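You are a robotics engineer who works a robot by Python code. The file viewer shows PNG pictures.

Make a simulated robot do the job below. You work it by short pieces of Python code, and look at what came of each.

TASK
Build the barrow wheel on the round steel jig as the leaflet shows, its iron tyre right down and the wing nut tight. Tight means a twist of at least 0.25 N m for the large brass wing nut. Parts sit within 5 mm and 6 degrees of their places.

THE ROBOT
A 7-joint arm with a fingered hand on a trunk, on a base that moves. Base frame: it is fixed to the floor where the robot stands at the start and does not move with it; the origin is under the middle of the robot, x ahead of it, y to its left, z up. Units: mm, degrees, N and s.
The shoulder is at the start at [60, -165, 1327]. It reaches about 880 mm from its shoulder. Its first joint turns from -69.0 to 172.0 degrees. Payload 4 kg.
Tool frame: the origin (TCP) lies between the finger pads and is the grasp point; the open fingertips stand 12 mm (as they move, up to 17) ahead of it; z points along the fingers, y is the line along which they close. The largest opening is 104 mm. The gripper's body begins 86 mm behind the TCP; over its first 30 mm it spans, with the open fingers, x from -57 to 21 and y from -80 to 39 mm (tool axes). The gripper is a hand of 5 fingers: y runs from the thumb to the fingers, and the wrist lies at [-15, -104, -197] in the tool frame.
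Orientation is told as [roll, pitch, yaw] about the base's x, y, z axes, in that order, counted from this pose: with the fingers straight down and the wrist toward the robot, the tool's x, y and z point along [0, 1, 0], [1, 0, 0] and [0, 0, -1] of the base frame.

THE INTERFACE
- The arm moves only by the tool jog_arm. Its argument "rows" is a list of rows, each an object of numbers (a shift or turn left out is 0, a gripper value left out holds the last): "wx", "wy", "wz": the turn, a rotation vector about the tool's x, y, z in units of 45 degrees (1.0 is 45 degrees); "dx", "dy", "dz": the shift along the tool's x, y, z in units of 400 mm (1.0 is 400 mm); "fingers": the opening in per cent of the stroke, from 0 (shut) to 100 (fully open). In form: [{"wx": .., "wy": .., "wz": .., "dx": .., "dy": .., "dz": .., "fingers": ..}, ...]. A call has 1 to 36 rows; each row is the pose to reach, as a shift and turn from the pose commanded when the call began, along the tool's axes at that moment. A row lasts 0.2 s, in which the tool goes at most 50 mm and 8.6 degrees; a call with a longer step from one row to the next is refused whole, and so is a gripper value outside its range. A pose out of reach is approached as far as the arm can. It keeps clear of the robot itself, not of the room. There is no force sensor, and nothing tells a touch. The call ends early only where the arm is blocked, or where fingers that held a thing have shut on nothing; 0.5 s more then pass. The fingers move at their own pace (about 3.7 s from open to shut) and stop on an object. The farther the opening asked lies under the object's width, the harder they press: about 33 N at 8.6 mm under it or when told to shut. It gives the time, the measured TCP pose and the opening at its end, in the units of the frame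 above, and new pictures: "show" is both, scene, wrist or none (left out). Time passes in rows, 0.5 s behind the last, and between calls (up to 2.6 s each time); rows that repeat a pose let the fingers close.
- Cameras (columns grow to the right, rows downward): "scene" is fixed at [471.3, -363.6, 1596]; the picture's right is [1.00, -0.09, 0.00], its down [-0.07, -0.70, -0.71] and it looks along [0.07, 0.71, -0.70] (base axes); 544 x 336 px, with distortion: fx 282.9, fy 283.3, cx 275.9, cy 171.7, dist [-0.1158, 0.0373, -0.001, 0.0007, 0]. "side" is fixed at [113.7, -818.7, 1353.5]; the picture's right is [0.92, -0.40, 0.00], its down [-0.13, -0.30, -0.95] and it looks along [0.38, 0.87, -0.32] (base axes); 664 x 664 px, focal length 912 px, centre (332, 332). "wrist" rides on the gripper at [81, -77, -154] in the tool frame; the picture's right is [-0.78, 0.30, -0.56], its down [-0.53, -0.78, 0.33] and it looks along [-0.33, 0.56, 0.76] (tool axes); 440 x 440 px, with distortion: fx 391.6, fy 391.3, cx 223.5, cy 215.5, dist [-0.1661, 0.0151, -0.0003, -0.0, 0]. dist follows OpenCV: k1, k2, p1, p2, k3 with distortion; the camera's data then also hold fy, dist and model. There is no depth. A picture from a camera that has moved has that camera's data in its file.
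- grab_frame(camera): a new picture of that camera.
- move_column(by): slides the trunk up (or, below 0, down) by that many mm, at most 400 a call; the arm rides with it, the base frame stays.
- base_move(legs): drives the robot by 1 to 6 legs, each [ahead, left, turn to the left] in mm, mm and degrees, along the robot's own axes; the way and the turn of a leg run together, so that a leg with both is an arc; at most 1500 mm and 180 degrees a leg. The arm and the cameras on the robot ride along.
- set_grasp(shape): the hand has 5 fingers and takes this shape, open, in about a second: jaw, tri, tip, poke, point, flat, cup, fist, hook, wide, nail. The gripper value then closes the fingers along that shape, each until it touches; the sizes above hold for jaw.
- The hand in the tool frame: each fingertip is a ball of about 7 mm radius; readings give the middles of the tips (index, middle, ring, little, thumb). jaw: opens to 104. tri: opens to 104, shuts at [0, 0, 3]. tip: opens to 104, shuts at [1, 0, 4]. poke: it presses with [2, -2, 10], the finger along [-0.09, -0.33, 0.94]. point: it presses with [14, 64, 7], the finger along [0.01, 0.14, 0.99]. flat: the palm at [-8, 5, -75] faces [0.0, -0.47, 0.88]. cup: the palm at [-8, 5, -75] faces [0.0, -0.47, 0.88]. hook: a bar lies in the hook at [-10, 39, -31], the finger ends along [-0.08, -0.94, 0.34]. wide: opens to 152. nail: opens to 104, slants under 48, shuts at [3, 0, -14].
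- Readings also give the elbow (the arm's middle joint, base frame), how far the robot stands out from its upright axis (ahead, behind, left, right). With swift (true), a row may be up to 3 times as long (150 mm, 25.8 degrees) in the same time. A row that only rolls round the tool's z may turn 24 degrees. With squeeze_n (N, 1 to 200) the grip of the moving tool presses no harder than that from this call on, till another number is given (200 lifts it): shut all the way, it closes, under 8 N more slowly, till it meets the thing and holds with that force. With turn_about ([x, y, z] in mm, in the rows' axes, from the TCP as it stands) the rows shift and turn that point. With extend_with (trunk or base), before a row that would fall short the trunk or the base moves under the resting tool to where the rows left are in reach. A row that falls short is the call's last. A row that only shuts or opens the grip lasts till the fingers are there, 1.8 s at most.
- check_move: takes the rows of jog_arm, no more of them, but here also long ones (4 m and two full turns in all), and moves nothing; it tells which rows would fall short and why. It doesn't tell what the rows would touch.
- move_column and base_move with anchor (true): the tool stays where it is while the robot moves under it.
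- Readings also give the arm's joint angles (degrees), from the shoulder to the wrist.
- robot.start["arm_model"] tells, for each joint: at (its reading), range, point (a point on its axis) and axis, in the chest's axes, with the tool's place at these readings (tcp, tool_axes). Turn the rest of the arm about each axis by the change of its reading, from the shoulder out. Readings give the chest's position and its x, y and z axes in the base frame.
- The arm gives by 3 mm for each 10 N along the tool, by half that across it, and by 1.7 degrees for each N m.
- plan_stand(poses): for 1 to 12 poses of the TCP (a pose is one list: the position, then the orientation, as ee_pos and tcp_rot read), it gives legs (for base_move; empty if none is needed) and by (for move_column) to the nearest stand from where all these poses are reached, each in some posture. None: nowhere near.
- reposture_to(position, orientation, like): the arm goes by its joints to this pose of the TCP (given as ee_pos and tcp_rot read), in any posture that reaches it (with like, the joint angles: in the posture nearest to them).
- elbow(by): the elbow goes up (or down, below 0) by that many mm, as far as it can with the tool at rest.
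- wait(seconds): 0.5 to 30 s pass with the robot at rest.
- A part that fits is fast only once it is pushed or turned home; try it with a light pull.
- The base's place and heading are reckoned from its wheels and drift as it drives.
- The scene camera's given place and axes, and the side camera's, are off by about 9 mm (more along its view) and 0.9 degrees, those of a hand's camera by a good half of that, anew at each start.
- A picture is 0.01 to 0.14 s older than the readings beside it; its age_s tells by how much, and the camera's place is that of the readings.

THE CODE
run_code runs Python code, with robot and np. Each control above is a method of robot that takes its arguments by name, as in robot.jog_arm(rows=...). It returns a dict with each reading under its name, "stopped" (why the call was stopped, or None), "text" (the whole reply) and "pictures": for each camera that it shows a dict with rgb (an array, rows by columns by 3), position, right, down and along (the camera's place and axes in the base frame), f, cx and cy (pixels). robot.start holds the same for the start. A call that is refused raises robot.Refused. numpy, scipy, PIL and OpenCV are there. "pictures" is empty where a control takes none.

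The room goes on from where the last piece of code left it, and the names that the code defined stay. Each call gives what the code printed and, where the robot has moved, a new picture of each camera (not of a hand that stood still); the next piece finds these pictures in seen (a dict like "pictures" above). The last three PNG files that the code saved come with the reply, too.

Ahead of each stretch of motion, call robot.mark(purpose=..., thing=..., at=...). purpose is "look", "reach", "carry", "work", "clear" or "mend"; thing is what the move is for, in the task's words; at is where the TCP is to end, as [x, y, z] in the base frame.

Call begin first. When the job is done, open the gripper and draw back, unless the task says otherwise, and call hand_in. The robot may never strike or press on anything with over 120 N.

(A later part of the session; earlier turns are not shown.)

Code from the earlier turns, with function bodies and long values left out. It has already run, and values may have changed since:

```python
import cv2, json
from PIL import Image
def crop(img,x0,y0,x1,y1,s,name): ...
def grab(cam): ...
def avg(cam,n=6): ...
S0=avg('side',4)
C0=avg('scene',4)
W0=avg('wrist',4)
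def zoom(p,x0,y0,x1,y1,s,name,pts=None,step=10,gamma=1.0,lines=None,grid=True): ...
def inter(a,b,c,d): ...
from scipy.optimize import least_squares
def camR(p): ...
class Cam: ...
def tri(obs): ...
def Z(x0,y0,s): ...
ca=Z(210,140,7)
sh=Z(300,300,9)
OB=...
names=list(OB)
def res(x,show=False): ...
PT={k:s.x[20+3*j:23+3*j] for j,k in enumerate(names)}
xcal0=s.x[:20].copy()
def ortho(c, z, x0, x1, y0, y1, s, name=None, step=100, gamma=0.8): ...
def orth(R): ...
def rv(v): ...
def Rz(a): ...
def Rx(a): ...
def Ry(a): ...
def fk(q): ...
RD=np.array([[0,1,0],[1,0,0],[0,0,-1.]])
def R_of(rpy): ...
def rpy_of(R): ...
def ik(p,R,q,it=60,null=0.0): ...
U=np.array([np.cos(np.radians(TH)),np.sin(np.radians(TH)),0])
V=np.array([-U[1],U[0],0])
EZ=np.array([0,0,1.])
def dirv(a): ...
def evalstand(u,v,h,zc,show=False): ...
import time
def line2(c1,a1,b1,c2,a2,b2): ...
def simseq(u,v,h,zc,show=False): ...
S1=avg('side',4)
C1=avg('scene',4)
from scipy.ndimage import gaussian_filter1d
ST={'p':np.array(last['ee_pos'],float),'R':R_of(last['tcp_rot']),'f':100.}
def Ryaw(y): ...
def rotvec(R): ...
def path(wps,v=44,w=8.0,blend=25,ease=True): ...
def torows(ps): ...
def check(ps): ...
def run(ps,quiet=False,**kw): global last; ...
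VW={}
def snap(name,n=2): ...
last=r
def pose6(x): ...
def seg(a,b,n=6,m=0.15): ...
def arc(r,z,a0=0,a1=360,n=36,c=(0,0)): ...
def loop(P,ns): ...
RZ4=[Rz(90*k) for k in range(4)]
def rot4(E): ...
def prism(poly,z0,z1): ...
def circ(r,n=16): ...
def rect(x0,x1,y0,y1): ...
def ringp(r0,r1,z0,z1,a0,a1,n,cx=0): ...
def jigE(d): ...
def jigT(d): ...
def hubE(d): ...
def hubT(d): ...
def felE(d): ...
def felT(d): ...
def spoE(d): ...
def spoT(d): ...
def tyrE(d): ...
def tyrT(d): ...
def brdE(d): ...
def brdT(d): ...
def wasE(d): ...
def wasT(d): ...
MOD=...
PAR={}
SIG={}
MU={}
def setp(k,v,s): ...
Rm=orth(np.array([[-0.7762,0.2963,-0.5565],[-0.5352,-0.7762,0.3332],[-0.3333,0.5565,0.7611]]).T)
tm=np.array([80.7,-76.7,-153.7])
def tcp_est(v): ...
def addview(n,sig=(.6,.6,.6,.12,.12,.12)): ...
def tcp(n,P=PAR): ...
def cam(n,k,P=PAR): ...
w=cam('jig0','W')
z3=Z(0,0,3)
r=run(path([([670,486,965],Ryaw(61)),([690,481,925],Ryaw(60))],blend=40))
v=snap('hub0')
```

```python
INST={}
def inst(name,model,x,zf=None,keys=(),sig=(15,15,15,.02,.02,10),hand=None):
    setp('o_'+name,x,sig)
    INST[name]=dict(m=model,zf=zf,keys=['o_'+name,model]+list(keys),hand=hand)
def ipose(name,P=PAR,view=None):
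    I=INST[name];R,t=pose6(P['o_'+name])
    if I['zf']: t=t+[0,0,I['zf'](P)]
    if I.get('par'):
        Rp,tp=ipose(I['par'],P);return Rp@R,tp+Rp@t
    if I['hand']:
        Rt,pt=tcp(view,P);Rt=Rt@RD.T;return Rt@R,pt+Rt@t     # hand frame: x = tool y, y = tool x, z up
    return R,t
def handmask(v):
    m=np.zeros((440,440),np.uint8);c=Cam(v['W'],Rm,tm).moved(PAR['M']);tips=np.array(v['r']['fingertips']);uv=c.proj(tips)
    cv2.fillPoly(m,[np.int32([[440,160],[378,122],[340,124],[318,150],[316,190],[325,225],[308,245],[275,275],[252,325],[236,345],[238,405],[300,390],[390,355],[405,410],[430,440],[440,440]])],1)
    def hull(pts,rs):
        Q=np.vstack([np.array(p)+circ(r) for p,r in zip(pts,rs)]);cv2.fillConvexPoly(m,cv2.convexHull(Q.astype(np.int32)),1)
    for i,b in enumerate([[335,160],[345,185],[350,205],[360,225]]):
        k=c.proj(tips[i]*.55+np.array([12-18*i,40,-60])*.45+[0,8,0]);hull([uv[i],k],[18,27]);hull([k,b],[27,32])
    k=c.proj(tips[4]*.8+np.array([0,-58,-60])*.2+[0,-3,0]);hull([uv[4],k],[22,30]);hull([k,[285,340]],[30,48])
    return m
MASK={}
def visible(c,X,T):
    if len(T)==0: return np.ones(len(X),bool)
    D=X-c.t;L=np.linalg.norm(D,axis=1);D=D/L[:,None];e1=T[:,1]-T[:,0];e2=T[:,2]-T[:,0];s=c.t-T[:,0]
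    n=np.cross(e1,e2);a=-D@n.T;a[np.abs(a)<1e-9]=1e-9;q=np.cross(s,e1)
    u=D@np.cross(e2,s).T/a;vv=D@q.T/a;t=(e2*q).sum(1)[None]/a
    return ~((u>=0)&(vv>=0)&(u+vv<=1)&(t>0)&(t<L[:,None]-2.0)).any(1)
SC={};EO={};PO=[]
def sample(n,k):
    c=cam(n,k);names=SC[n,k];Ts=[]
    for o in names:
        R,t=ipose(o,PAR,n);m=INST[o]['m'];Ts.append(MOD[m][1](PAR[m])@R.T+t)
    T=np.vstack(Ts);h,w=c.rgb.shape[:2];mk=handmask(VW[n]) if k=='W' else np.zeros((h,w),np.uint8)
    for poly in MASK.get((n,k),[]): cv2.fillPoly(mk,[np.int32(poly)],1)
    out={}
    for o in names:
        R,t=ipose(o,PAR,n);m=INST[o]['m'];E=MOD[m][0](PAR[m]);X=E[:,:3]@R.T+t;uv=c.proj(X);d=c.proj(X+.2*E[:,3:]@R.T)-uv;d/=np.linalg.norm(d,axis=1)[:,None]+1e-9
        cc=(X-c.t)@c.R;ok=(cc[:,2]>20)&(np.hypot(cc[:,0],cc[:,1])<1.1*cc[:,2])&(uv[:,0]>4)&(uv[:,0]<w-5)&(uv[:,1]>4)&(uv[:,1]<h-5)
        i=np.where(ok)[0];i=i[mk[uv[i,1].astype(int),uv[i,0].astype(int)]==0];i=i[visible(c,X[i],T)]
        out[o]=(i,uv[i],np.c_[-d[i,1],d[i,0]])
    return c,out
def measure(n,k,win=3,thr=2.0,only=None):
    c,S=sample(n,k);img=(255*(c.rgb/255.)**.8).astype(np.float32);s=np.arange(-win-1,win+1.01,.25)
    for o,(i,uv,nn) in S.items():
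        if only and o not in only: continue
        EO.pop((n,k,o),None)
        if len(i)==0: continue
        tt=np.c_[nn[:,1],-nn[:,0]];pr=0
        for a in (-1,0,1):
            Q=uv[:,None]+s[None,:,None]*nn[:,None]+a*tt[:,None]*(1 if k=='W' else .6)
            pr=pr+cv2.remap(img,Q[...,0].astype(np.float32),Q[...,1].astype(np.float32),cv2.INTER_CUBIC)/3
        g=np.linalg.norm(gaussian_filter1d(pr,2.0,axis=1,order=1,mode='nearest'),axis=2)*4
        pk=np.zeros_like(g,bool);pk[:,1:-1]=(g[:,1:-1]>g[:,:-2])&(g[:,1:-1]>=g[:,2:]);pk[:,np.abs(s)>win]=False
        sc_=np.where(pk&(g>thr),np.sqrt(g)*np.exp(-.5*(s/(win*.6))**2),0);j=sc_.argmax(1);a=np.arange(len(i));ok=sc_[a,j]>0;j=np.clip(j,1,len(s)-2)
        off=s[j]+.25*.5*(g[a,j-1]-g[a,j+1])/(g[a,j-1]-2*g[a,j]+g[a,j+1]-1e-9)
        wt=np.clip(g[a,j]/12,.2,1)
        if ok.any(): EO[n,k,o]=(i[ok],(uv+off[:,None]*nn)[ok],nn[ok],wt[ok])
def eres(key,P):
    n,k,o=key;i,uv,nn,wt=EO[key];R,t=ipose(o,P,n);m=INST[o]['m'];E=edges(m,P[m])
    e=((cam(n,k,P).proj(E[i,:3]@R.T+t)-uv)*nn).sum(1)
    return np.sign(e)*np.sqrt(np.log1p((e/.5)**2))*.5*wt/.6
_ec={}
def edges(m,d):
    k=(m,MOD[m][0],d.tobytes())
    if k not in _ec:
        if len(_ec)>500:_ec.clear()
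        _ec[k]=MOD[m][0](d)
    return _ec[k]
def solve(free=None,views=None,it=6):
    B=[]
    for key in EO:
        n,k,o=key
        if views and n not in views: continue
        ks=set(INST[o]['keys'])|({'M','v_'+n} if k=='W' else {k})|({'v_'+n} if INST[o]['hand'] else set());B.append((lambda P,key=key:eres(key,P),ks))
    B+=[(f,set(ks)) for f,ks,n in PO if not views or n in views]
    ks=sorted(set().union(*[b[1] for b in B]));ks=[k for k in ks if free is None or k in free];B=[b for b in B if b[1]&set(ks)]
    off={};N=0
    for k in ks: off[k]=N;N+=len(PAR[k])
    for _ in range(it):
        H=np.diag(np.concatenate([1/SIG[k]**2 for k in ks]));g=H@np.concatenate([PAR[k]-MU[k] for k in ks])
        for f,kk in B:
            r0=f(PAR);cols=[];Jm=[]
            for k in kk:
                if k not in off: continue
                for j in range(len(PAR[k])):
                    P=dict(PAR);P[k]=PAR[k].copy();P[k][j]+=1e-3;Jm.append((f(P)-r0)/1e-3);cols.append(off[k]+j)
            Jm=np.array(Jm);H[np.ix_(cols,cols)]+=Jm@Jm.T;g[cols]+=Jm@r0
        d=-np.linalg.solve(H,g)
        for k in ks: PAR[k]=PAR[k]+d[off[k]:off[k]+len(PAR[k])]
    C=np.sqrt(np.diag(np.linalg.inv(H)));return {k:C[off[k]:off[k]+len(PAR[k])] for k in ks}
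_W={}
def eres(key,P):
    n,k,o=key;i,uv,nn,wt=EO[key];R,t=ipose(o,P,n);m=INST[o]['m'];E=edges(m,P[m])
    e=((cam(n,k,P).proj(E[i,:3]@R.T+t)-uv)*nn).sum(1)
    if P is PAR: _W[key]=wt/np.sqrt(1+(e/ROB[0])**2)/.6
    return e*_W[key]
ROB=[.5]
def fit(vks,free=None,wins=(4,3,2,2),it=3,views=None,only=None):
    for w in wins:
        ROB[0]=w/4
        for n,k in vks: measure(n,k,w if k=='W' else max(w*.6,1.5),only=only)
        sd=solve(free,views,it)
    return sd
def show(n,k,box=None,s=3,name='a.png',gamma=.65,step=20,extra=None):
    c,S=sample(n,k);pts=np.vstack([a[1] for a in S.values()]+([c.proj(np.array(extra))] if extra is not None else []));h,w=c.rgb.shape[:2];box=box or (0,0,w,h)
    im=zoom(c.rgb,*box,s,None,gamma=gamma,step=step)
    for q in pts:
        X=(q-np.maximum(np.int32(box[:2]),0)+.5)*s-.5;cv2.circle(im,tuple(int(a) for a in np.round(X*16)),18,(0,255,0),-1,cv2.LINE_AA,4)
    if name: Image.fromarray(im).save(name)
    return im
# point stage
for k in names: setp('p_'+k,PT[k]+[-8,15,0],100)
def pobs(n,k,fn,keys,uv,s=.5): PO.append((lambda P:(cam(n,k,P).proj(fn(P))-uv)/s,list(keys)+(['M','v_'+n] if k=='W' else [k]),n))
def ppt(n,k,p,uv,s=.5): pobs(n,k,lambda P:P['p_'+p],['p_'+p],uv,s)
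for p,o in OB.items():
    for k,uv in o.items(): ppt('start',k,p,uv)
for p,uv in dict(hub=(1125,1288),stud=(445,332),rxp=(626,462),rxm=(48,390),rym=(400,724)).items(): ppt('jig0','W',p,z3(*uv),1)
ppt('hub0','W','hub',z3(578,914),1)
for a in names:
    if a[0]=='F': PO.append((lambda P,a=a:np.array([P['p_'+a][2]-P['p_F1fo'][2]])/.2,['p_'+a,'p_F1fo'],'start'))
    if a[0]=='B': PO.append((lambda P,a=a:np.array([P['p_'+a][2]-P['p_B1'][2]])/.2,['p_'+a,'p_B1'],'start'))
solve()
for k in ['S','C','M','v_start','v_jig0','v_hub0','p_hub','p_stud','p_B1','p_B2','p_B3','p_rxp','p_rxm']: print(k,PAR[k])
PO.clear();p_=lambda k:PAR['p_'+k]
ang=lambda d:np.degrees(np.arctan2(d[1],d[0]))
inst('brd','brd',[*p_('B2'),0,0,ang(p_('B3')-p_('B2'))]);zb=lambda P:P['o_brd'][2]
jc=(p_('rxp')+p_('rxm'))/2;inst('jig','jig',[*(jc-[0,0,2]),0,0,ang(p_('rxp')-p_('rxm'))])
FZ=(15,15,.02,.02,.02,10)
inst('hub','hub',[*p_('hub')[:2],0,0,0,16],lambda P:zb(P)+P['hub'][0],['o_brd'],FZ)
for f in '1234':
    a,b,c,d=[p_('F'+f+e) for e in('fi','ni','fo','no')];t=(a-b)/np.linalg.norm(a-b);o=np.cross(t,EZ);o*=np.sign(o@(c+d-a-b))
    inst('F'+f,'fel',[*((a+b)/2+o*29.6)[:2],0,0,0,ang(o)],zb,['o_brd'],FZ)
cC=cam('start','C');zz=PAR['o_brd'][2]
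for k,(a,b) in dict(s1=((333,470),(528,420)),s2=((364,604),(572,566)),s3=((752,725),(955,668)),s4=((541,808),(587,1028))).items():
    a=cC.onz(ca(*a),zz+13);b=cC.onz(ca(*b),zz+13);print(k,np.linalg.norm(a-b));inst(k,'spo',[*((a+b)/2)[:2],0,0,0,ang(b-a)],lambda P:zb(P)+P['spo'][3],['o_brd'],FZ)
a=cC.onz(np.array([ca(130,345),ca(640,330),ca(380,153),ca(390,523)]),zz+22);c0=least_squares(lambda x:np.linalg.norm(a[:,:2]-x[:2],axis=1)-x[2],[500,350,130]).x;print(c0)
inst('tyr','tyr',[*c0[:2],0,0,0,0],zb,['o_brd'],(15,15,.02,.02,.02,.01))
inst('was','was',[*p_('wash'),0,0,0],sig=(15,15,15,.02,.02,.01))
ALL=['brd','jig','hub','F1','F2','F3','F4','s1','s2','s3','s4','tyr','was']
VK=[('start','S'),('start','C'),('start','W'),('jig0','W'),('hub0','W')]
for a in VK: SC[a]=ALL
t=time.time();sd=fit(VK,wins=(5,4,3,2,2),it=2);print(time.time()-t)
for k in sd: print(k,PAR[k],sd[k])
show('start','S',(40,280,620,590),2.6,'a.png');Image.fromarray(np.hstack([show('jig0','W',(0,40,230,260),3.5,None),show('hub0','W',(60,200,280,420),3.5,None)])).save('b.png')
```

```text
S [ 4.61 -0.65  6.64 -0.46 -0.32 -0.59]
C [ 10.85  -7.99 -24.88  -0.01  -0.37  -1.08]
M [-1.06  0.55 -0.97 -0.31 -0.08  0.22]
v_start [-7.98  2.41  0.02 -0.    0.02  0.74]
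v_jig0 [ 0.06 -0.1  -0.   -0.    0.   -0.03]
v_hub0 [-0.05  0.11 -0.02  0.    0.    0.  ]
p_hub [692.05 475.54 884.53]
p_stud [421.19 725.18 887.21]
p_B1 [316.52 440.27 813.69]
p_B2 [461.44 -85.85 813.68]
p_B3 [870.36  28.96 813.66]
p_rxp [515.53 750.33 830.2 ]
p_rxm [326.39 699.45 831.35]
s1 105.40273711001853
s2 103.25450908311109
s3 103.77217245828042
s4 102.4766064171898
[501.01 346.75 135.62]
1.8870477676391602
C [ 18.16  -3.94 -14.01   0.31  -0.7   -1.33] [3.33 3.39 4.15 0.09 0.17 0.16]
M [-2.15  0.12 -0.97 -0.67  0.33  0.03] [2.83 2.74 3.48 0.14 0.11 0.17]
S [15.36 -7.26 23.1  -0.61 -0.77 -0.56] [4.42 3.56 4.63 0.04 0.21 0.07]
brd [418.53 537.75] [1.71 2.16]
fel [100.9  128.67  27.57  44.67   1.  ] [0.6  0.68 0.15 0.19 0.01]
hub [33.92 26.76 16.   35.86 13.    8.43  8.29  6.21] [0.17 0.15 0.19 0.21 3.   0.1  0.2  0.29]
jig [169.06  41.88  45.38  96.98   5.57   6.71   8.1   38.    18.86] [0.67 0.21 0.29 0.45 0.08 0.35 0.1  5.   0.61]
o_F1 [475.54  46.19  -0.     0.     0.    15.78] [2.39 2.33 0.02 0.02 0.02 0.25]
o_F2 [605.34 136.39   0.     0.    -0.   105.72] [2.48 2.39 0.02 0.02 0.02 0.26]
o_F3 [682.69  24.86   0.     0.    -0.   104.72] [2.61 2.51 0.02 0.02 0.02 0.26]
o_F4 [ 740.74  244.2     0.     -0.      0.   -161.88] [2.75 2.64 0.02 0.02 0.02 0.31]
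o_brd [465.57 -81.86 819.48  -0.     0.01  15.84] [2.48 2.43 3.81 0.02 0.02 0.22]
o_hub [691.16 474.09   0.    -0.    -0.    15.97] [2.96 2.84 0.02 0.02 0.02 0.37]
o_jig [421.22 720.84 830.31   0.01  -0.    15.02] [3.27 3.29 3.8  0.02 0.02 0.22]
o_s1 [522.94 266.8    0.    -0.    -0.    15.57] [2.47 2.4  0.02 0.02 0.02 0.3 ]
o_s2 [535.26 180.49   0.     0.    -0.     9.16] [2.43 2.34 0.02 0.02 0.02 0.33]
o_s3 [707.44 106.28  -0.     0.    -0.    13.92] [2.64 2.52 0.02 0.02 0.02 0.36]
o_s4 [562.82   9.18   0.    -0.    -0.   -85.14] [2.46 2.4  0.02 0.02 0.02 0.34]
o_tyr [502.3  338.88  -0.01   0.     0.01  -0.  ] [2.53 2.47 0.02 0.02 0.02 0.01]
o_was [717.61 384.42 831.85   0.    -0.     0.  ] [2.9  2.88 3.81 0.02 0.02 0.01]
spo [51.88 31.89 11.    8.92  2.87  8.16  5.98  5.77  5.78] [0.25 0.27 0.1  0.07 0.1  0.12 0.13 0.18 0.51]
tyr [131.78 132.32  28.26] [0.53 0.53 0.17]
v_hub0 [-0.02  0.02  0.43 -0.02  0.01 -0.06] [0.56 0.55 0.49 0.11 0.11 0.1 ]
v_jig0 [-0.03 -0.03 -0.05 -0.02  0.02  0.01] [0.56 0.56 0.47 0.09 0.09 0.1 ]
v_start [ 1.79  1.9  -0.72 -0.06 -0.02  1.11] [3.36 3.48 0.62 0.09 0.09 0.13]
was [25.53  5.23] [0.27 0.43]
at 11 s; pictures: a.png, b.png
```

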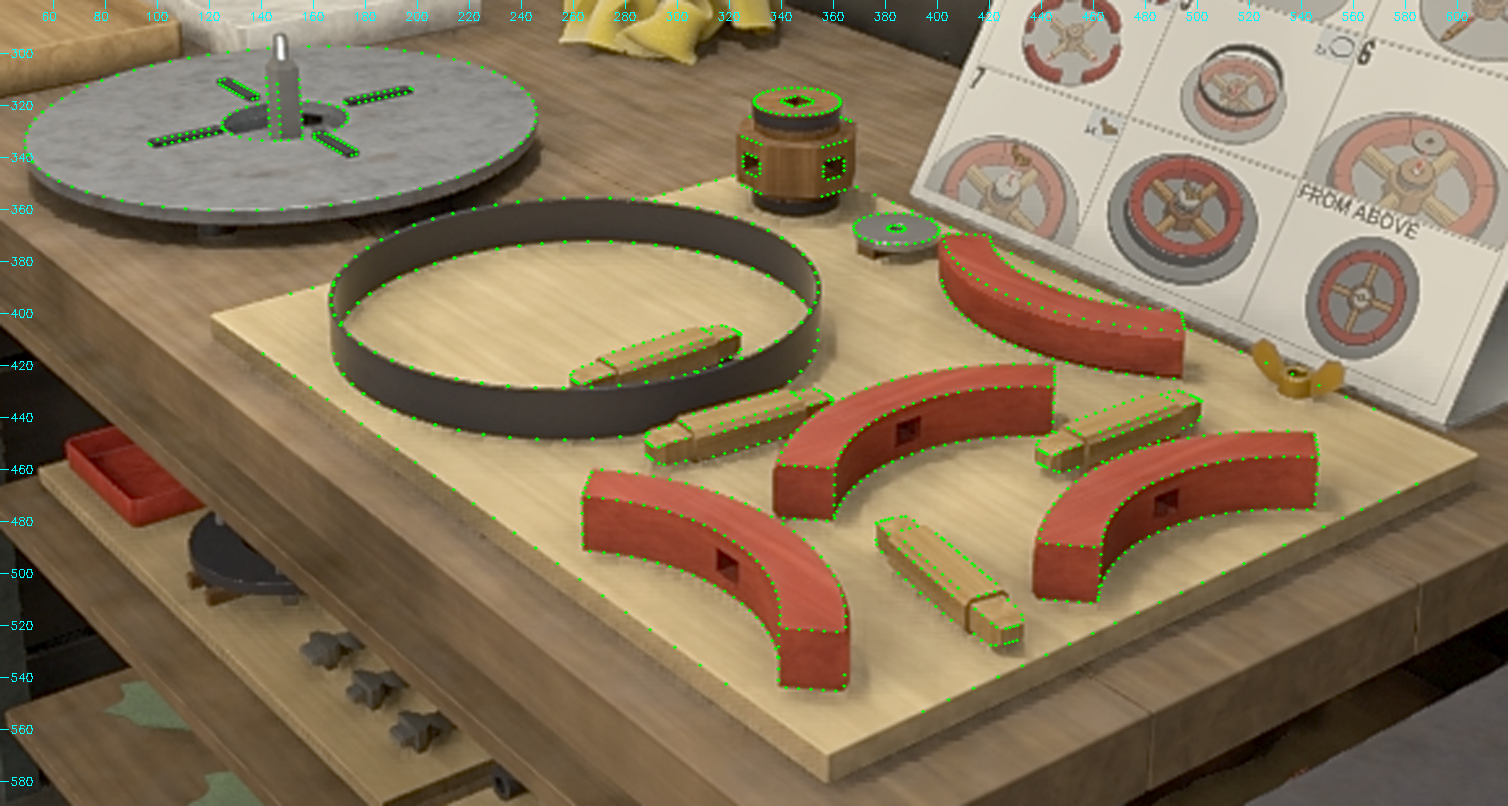

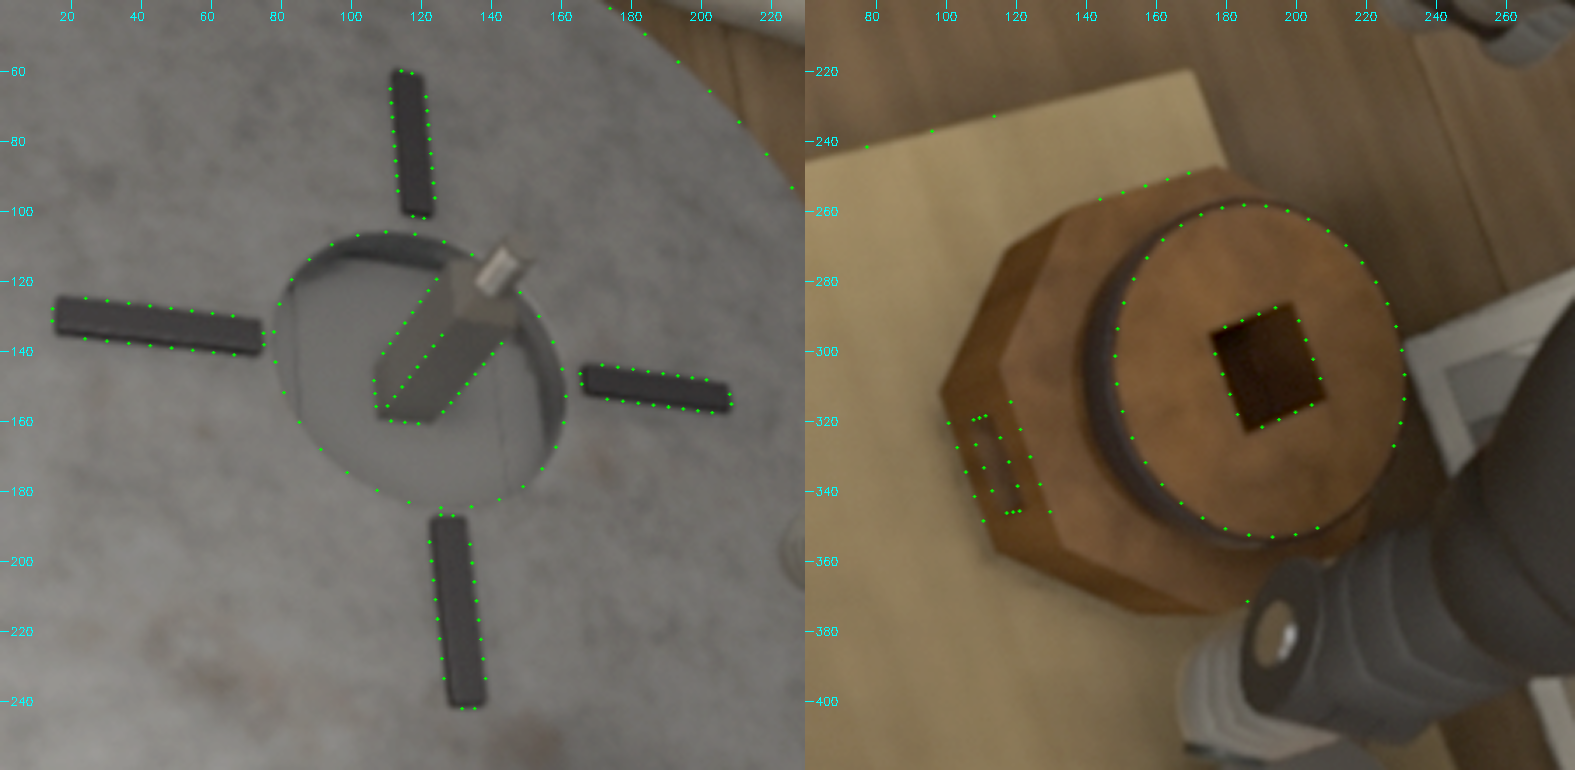

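```python
def ballring(c,X,r=7):
    d=(X-c.t)/np.linalg.norm(X-c.t);a=np.cross(d,[.3,.2,1]);a/=np.linalg.norm(a);b=np.cross(d,a);t=np.linspace(0,2*np.pi,40)[:,None]
    return c.proj(X+r*(a*np.cos(t)+b*np.sin(t)))
def tipsw(n): R,p=tcp(n);return np.array(VW[n]['r']['fingertips'])@R.T+p
def showtips(n,k,idx,half,s,gamma=.55,step=10):
    c=cam(n,k);T=tipsw(n);u=c.proj(T[idx].mean(0)).round();h,w=c.rgb.shape[:2];u=np.clip(u,half,[w-half,h-half])
    return zoom(c.rgb,u[0]-half,u[1]-half,u[0]+half,u[1]+half,s,None,lines=[ballring(c,X) for X in T],gamma=gamma,step=step)
VW['s0']={'W':W0,'S':S0,'C':C0,'r':robot.start};addview('s0');PAR['v_s0']=PAR['v_start'].copy()
Image.fromarray(np.vstack([np.hstack([showtips('start','W',[0,1,2],50,5),showtips('start','W',[4],50,5),showtips('hub0','W',[0,1],50,5)]),
 np.hstack([showtips('s0','S',[0,1,2],25,10),showtips('jig0','S',[4],25,10),showtips('hub0','S',[4],25,10)])])).save('a.png')
```

```text
at 11 s; pictures: a.png
```

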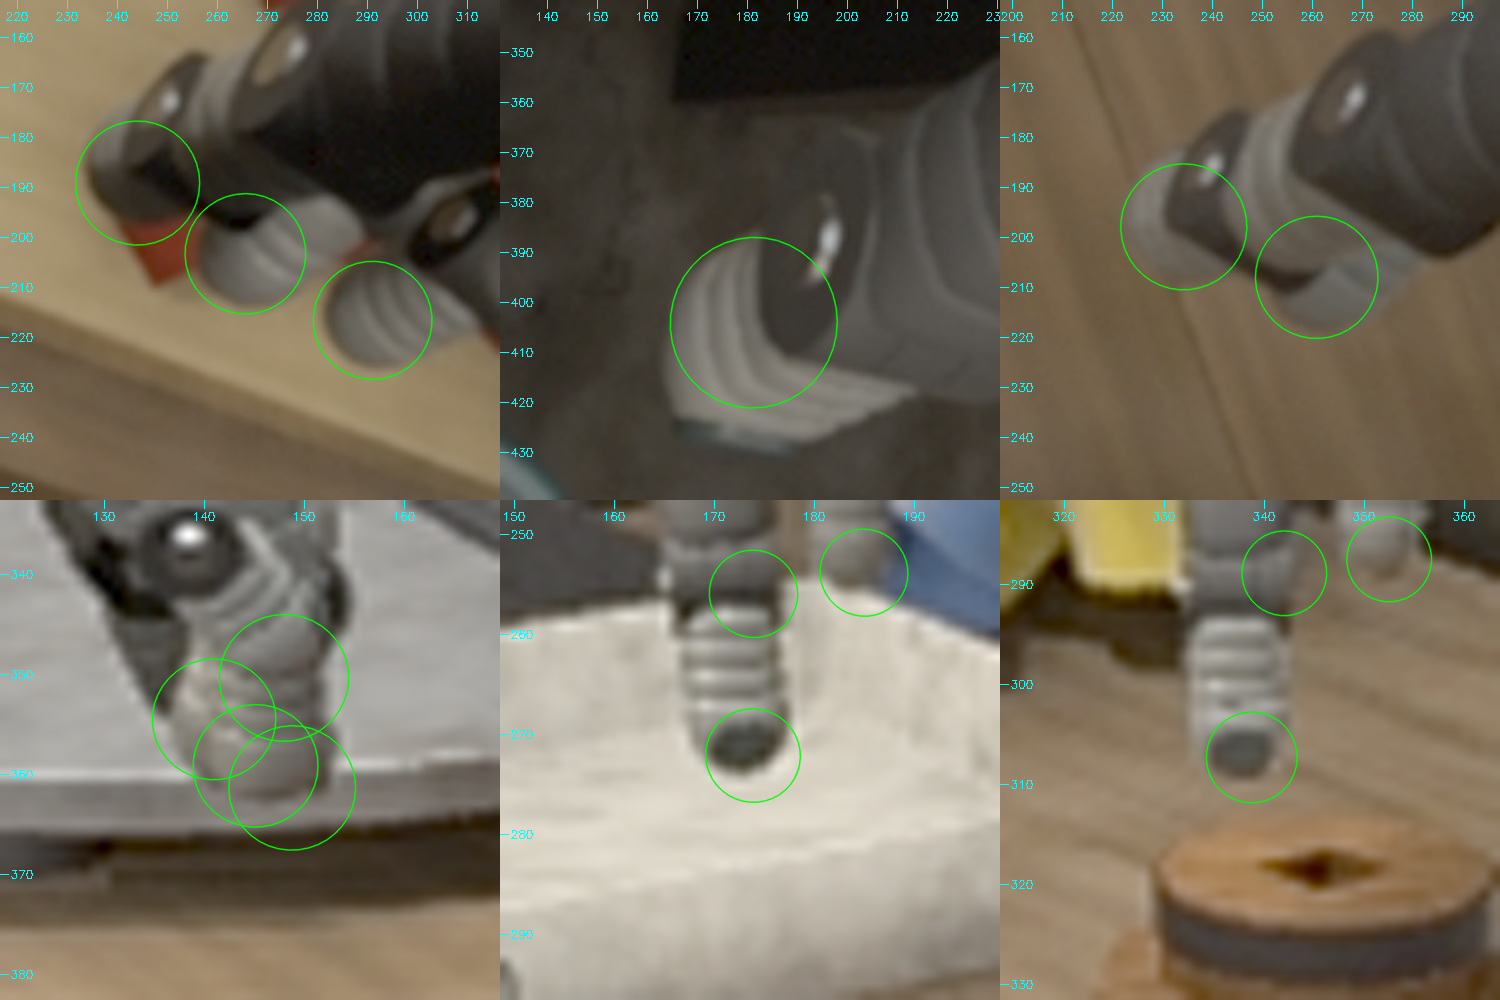

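```python
def tipobs(n,k,i,uv,s):
    tp=np.array(VW[n]['r']['fingertips'][i])
    def fn(P): R,p=tcp(n,P);return R@tp+p
    pobs(n,k,fn,['v_'+n],np.array(uv,float),s)
tipobs('jig0','S',4,(172.5,269.9),.8);tipobs('hub0','S',4,(337.7,305.2),.8);tipobs('start','S',2,(146.4,357.2),1.5)
tipobs('start','W',1,(266.8,202.3),2);tipobs('start','W',2,(293,214.8),2);tipobs('start','W',0,(245,186),2);tipobs('start','W',4,(181,406),3)
sd=fit(VK,wins=(2,),it=4)
for k in ['M','S','o_brd','o_hub','o_jig']: print(k,PAR[k],sd[k])
Rh,th_=ipose('hub');print(th_)
Rg=Ryaw(60);g=th_+[0,0,34-7+4]   # ball centres 7 mm under the top
print(g)
r=run(path([(g+[0,0,20],Rg,78),(g,Rg,70,20)],blend=10))
v=snap('hub1');addview('hub1');SC['hub1','W']=ALL;VK.append(('hub1','W'))
sd=fit([('hub1','W')],wins=(4,2),it=2)
R,p=tcp('hub1');print('hub in tool',R.T@(ipose('hub')[1]-p),PAR['v_hub1'])
Image.fromarray(np.hstack([show('hub1','W',(80,170,320,410),3,None),zoom(v['S'],305,280,385,360,9,None,gamma=.6)])).save('a.png')
```

```text
M [-2.58  1.07  3.11 -0.69  0.36  0.09] [0.58 0.68 1.04 0.12 0.1  0.14]
S [14.06 -4.09 23.46 -0.61 -0.65 -0.53] [4.12 1.11 4.35 0.03 0.16 0.06]
o_brd [466.18 -81.88 815.69  -0.     0.01  15.73] [1.85 1.92 0.96 0.02 0.02 0.17]
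o_hub [693.31 474.5    0.    -0.    -0.    15.89] [0.9  0.81 0.02 0.02 0.02 0.35]
o_jig [423.45 721.87 826.47   0.01  -0.    14.94] [1.09 1.15 0.96 0.02 0.02 0.17]
[693.31 474.5  849.59]
[693.31 474.5  880.59]
t 12.9 pos [693.5, 474.5, 879.9] rot [-0.2, -0.2, 59.9] w 70.2 | err [ 0.19  0.   -0.69] [ 0.07 -0.27 -0.1 ] q [-39.5, 44.1, 43.2, 84.9, 66.0, -45.2, -16.1] elb [425.5, 149.3, 1137.4] ["joints allow a turn about the tool's z of: [210.0, -110.0]"] None
 tips [[9.7, 43.8, 3.7], [-9.2, 42.8, 3.9], [-24.8, -7.1, -54.7], [-36.4, -7.8, -62.2], [1.1, -44.1, 2.8]]
hub in tool [ 0.17  1.28 30.63] [ 0.06 -0.58 -0.04  0.01  0.02  0.  ]
at 13 s; pictures: scene, wrist, side, a.png
```

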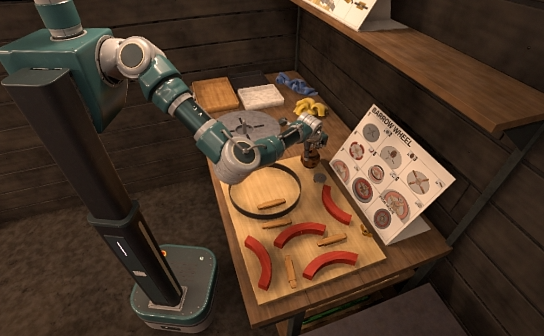

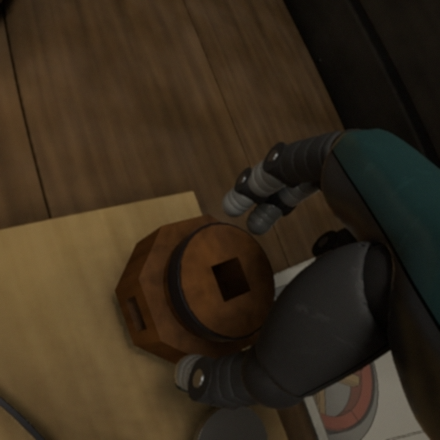

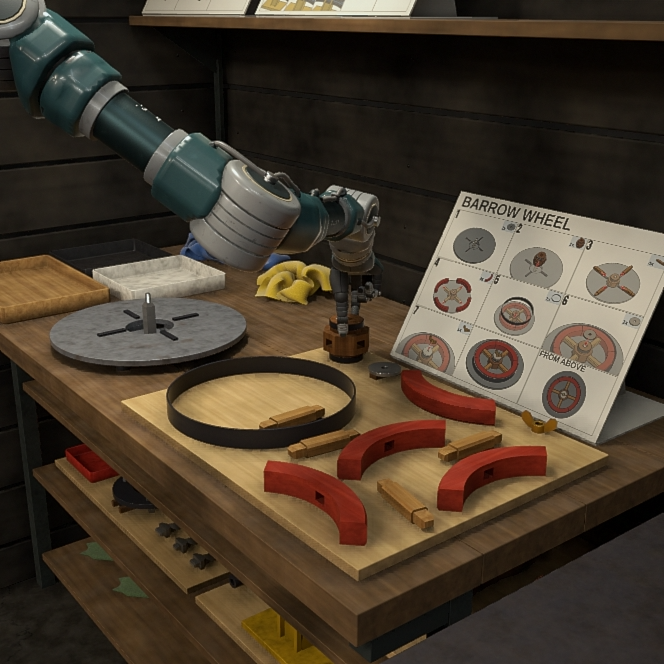

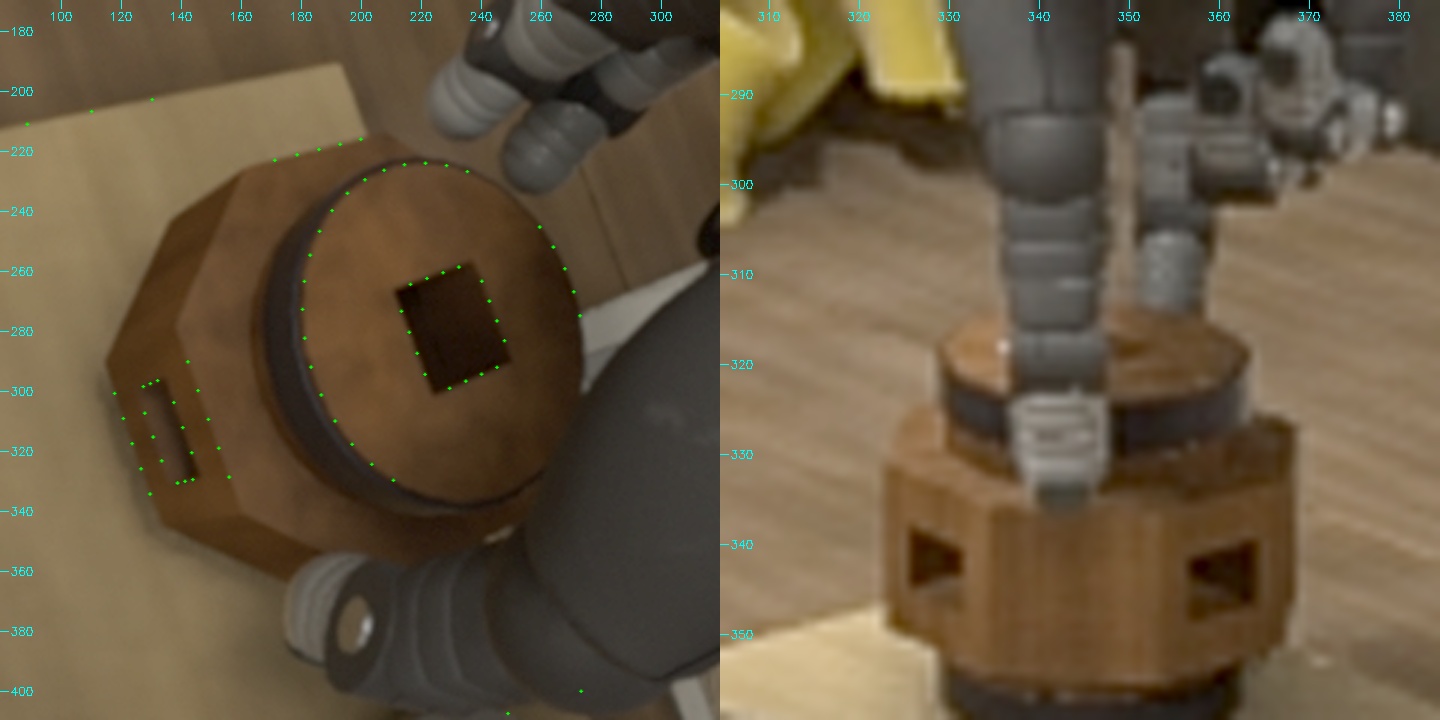

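```python
def grip(f,n=1,**kw): return run([(ST['p'],ST['R'],f)]*n,**kw)
r=grip(0)
Rj,tj=ipose('jig');stud=tri([(cam('start','S'),Z(90,280,10)(578,130)),(cam('jig0','W'),z3(445,332))]);print(stud)
if 45<r['gripper_width']<60:
    robot.mark(purpose='carry',thing='hub',at=[float(tj[0]),float(tj[1]),871.5])
    Rg=Ryaw(59.1)
    r=run(path([(ST['p']+[0,0,90],Rg),([tj[0],tj[1],960],Rg)],blend=45))
    v=snap('hub2');addview('hub2')
    inst('hubH','hub',[0,0,-30.6,0,0,-44],sig=(5,5,5,3,3,5),hand=True)
    SC['hub2','W']=['jig','hubH'];SC['hub2','S']=['jig','hubH']
    sd=fit([('hub2','W')],wins=(6,4,2),it=2);VK.append(('hub2','W'))
    print(PAR['o_hubH'],sd['o_hubH'],PAR['v_hub2'])
    Image.fromarray(np.hstack([show('hub2','W',(40,140,340,440),2.5,None),show('hub2','S',(95,215,220,340),6,None)])).save('a.png')
```

```text
t 14.6 pos [691.8, 474.5, 880.7] rot [-0.2, -0.2, 59.9] w 41.0 | err [-1.51  0.    0.11] [ 0.07 -0.27 -0.1 ] q [-39.6, 44.0, 43.3, 85.1, 65.8, -45.3, -15.8] elb [425.9, 150.6, 1137.0] ["joints allow a turn about the tool's z of: [210.0, -110.0]"] None
 tips [[9.8, 31.1, 4.1], [-7.9, 32.2, 4.0], [-25.3, -6.7, -60.8], [-36.1, -7.0, -67.5], [0.6, -31.6, 3.7]]
(array([422.99, 720.93, 887.73]), array([-0.24,  0.08,  0.11,  0.04]))
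at 15 s; pictures: scene, wrist, side
```

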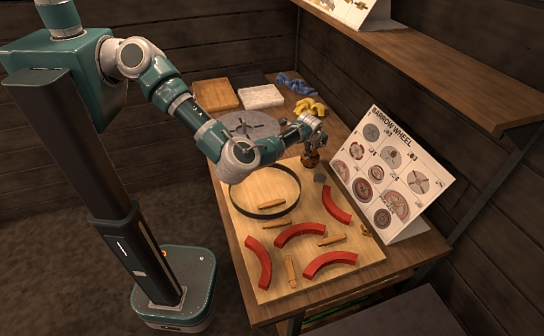

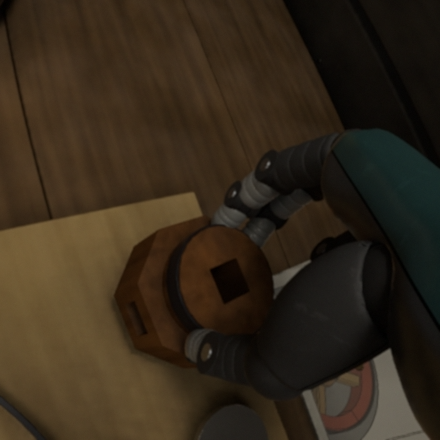

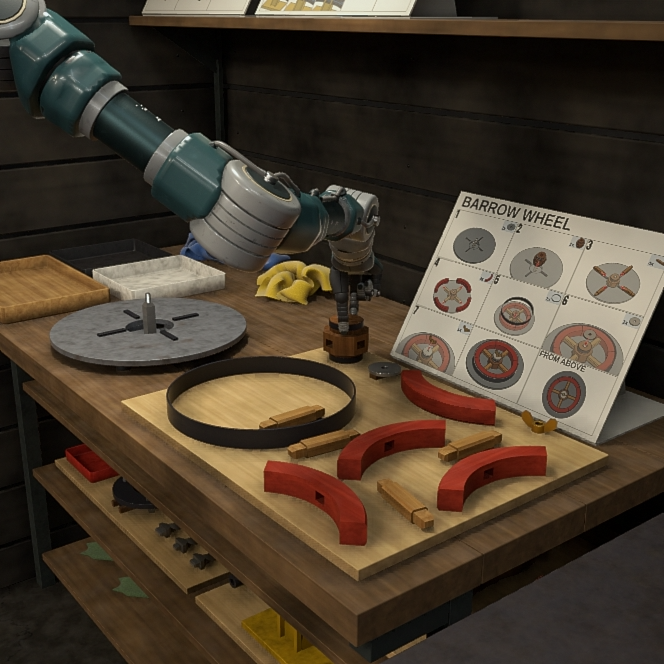

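```python
robot.mark(purpose='carry',thing='hub',at=[float(tj[0]),float(tj[1]),871.5])
Rg=Ryaw(59.1)
r=run(path([(ST['p']+[0,0,90],Rg),([tj[0],tj[1],961],Rg)],blend=45))
v=snap('hub2');addview('hub2')
inst('hubH','hub',[0,0,-30.6,0,0,-44],sig=(5,5,5,3,3,5),hand=True)
SC['hub2','W']=['jig','hubH'];SC['hub2','S']=['jig','hubH']
sd=fit([('hub2','W')],wins=(6,4,2),it=2);VK.append(('hub2','W'))
print(PAR['o_hubH'],sd['o_hubH'],PAR['v_hub2'])
Image.fromarray(np.hstack([show('hub2','W',(40,140,340,440),2.5,None),show('hub2','S',(95,215,220,340),6,None)])).save('a.png')
```

```text
t 15.9 pos [642.7, 522.2, 969.9] rot [-0.3, -0.1, 59.4] w 10.7 | err [ 219.5  -199.61    8.9 ] [-0.07 -0.31  0.3 ] q [-44.0, 47.2, 48.8, 103.9, 57.0, -56.2, 5.0] elb [437.7, 147.8, 1162.0] ["joints allow a turn about the tool's z of: [160.0, -170.0]", 'stopped in row 5: the held thing left the tool; the commanded pose is now the measured one'] stopped in row 5: the held thing left the tool; the commanded pose is now the measured one
 tips [[8.2, 13.7, 3.8], [-8.6, 11.0, 3.0], [-25.0, -6.8, -57.7], [-36.0, -7.7, -63.3], [1.1, -5.7, 0.9]]
STOPPED time: 15.9
ee_pos: [642.7, 522.2, 969.9]
tcp_rot: [-0.3, -0.1, 59.4]
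gripper_width: 10.7
shape: tri
fingertips: [[8.2, 13.7, 3.8], [-8.6, 11.0, 3.0], [-25.0, -6.8, -57.7], [-36.0, -7.7, -63.3], [1.1, -5.7, 0.9]]
joint angles: [-44.0, 47.2, 48.8, 103.9, 57.0, -56.2, 5.0]
elbow: [437.7, 147.8, 1162.0]
joints allow a turn about the tool's z of: [160.0, -170.0]
trunk travel left (down, up): [-822.0, 88.0]
robot x, y, heading: [27.6, 284.6, 82.0]
stands out: [365.0, 240.0, 240.0, 642.0]
chest position: [33.2, 285.8, 1328.5]
chest axes: [[0.1343, 0.9909, -0.0007], [-0.9909, 0.1343, 0.0039], [0.0039, 0.0001, 1.0]]
stopped in row 5: the held thing left the tool; the commanded pose is now the measured one
[  0.33  -1.53 -30.04   0.3   -0.75 -43.01] [1.92 1.54 4.21 1.93 2.08 2.01] [ 0.64 -0.25 -0.03 -0.03 -0.07 -0.05]
at 16 s; pictures: scene, wrist, side, a.png
```

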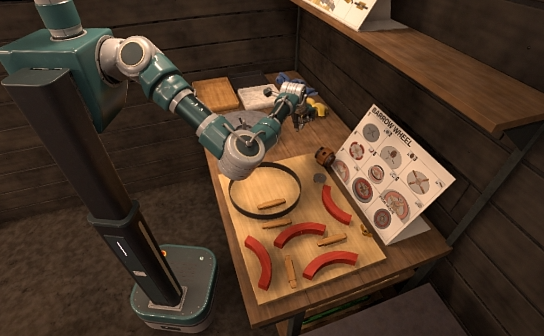

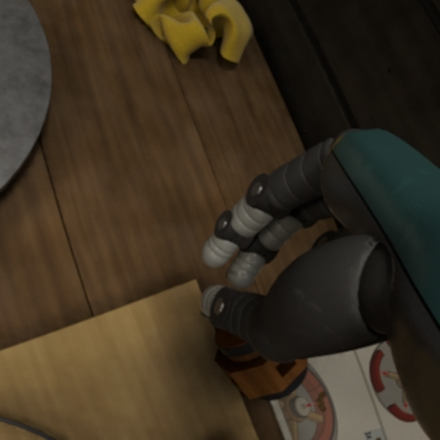

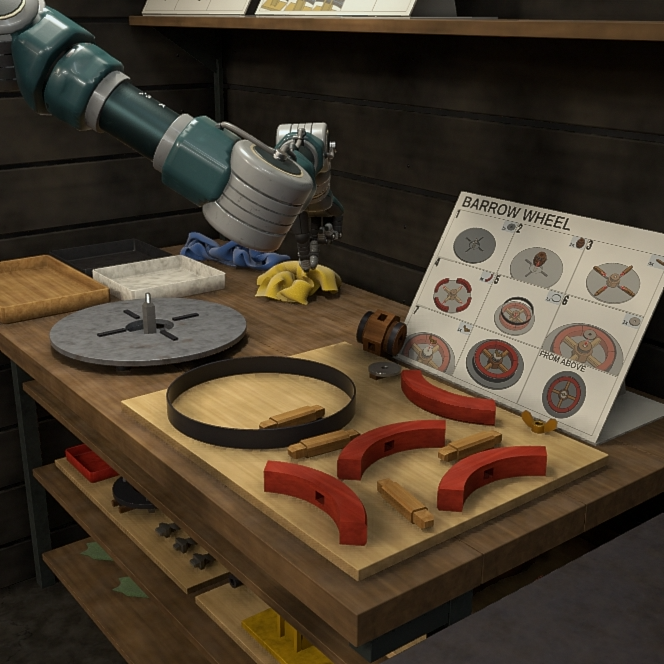

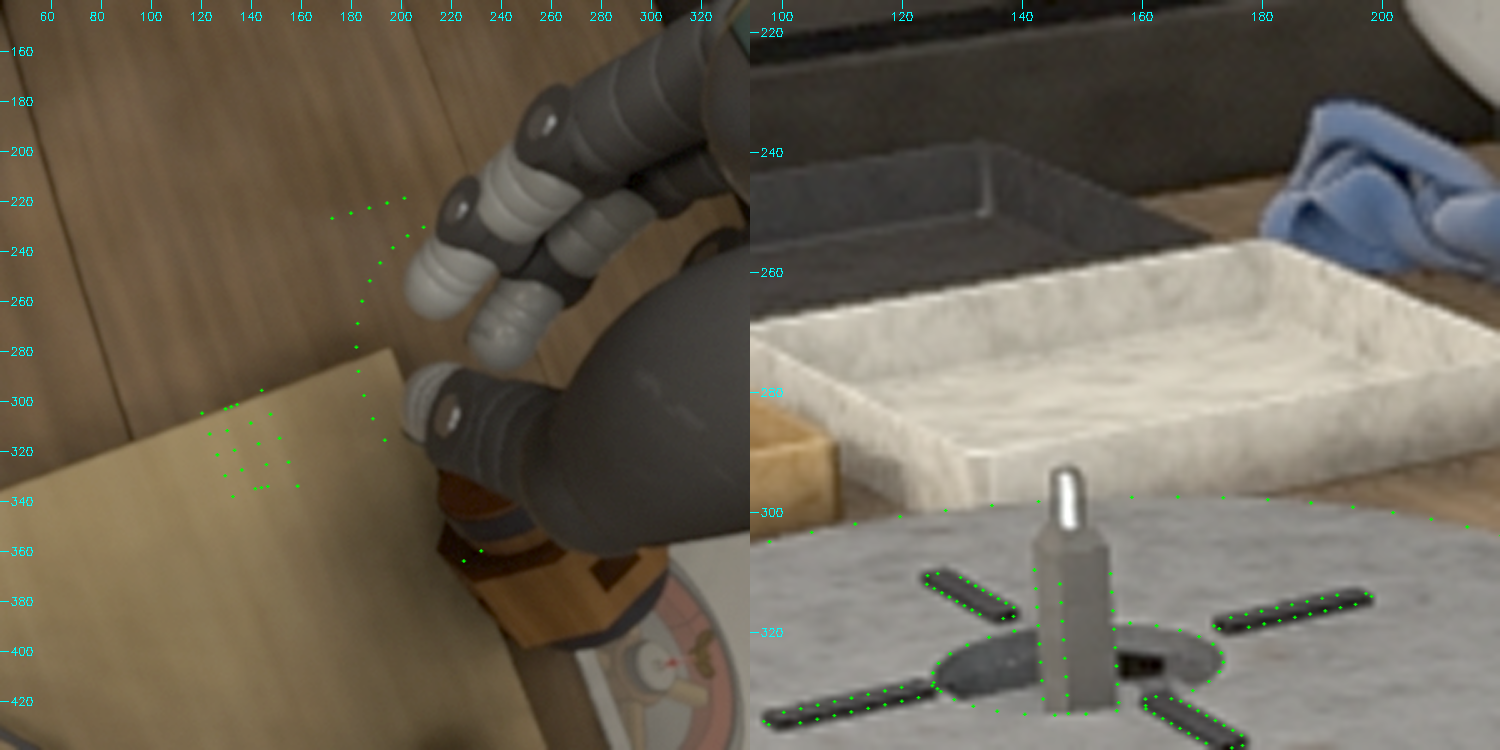

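```python
def sync(r=None):
    r=r or last;ST['p']=np.array(r['ee_pos'],float);ST['R']=R_of(r['tcp_rot'])
sync()
_run=run
def run(ps,quiet=False,**kw):
    r=_run(ps,quiet,**kw)
    if 'commanded pose is now' in r['text']: sync(r)
    return r
for k in list(EO):
    if k[0]=='hub2': del EO[k]
VK.remove(('hub2','W'));solve()
v=snap('hub3',4);addview('hub3');v['S']=avg('side',4)
Image.fromarray(np.hstack([zoom(v['S'],340,295,425,390,8,None,gamma=.55),zoom(v['C'],300,135,345,183,16,None,gamma=.6)[:760]])).save('a.png')
d=np.abs(v['S']['rgb'].astype(float)-S1['rgb']).max(2);Image.fromarray(np.clip(d*4,0,255).astype(np.uint8)[170:600]).save('b.png')
```

```text
side diff 0.7962459778874534
at 16 s; pictures: a.png, b.png
```

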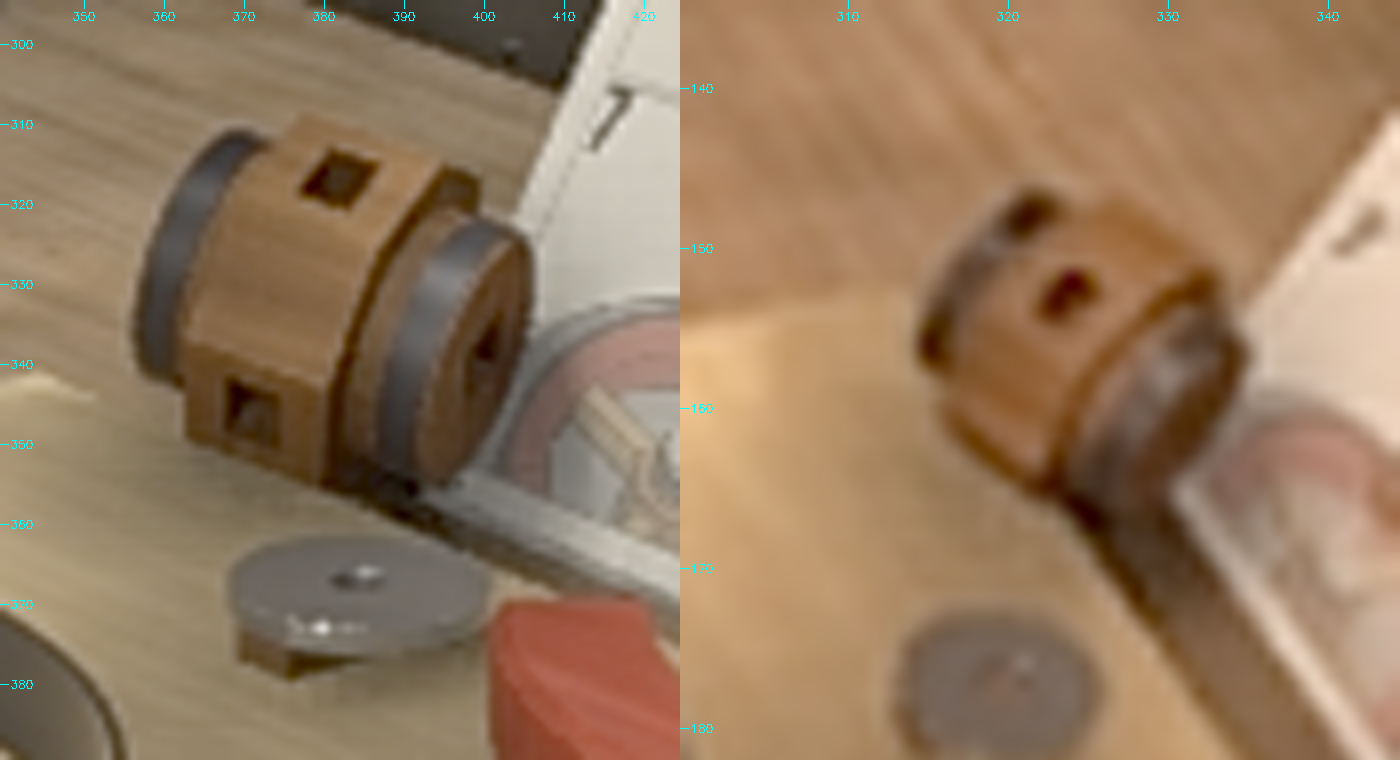

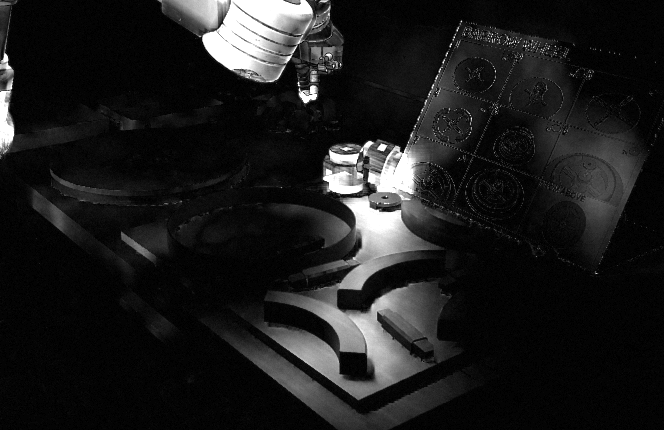

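```python
_ip=ipose
def ipose(name,P=PAR,view=None):
    R,t=_ip(name,P,view);R0=INST[name].get('R0')
    return (R if R0 is None else R@R0),t
a=Z(340,295,8);b=Z(300,135,16);cS=cam('hub3','S');cC=cam('hub3','C');cW=cam('hub3','W')
obs=[(cS,[36,0,0],a(340,178)),(cS,[0,36,0],a(253,412)),(cS,[0,0,34],a(486,342)),(cC,[36,0,0],b(390,296)),(cW,[36,0,0],Z(40,140,2.5)(613,568))]
R0=np.array([EZ,-U,-V]).T;print(np.linalg.det(R0))
s=least_squares(lambda x:np.concatenate([c.proj(rv(x[3:])@R0@np.array(X)+x[:3])-uv for c,X,uv in obs]),[760,470,850,0,0,0]);print(s.x,s.fun)
inst('hubL','hub',[*s.x[:3],0,0,0],sig=(10,10,10,5,5,5));INST['hubL']['R0']=rv(s.x[3:])@R0
for k in 'SCW': SC['hub3',k]=['hubL']+(['brd','jig'] if k=='W' else [])
sd=fit([('hub3',k) for k in 'SCW'],free=['o_hubL','v_hub3'],wins=(4,3,2))
RL,tL=ipose('hubL');print(tL,tL@U,tL@V,RL.T,sd)
Image.fromarray(np.hstack([show('hub3','S',(340,295,425,380),7,None),show('hub3','W',(195,300,314,419),5,None)])).save('a.png')
print('leaflet',[(X,X@U,X@V) for X in [tri([(cam('start','S'),OB['L1']['S']),(cam('start','C'),OB['L1']['C'])])[0],cS.onz(sh(812,488),807),cS.onz(np.array([596,442.]),807)]])
```

```text
0.9999999999999999
[760.89 456.37 848.32 -14.53 -15.66  -4.21] [-0.62  0.18  0.11 -0.11 -0.06  0.05  1.49 -0.31 -0.03  0.09]
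[761.82 455.34 850.18] 853.7121860802715 242.65564214434943 [[-0.35  0.24  0.91]
 [-0.93 -0.18 -0.31]
 [ 0.09 -0.95  0.29]] {'o_hubL': array([0.45, 0.49, 0.3 , 0.74, 0.93, 0.65]), 'v_hub3': array([0.35, 0.29, 0.42, 0.1 , 0.1 , 0.07])}
leaflet [(array([ 922.33,  524.65, 1066.17]), np.float64(1026.6923720300472), np.float64(268.06101522397216)), (array([778.7 , 486.02, 807.  ]), np.float64(877.9571652104671), np.float64(267.91306661249337)), (array([889.47,  82.33, 807.  ]), np.float64(880.4721380497219), np.float64(-150.69131629834172))]
at 16 s; pictures: a.png
```

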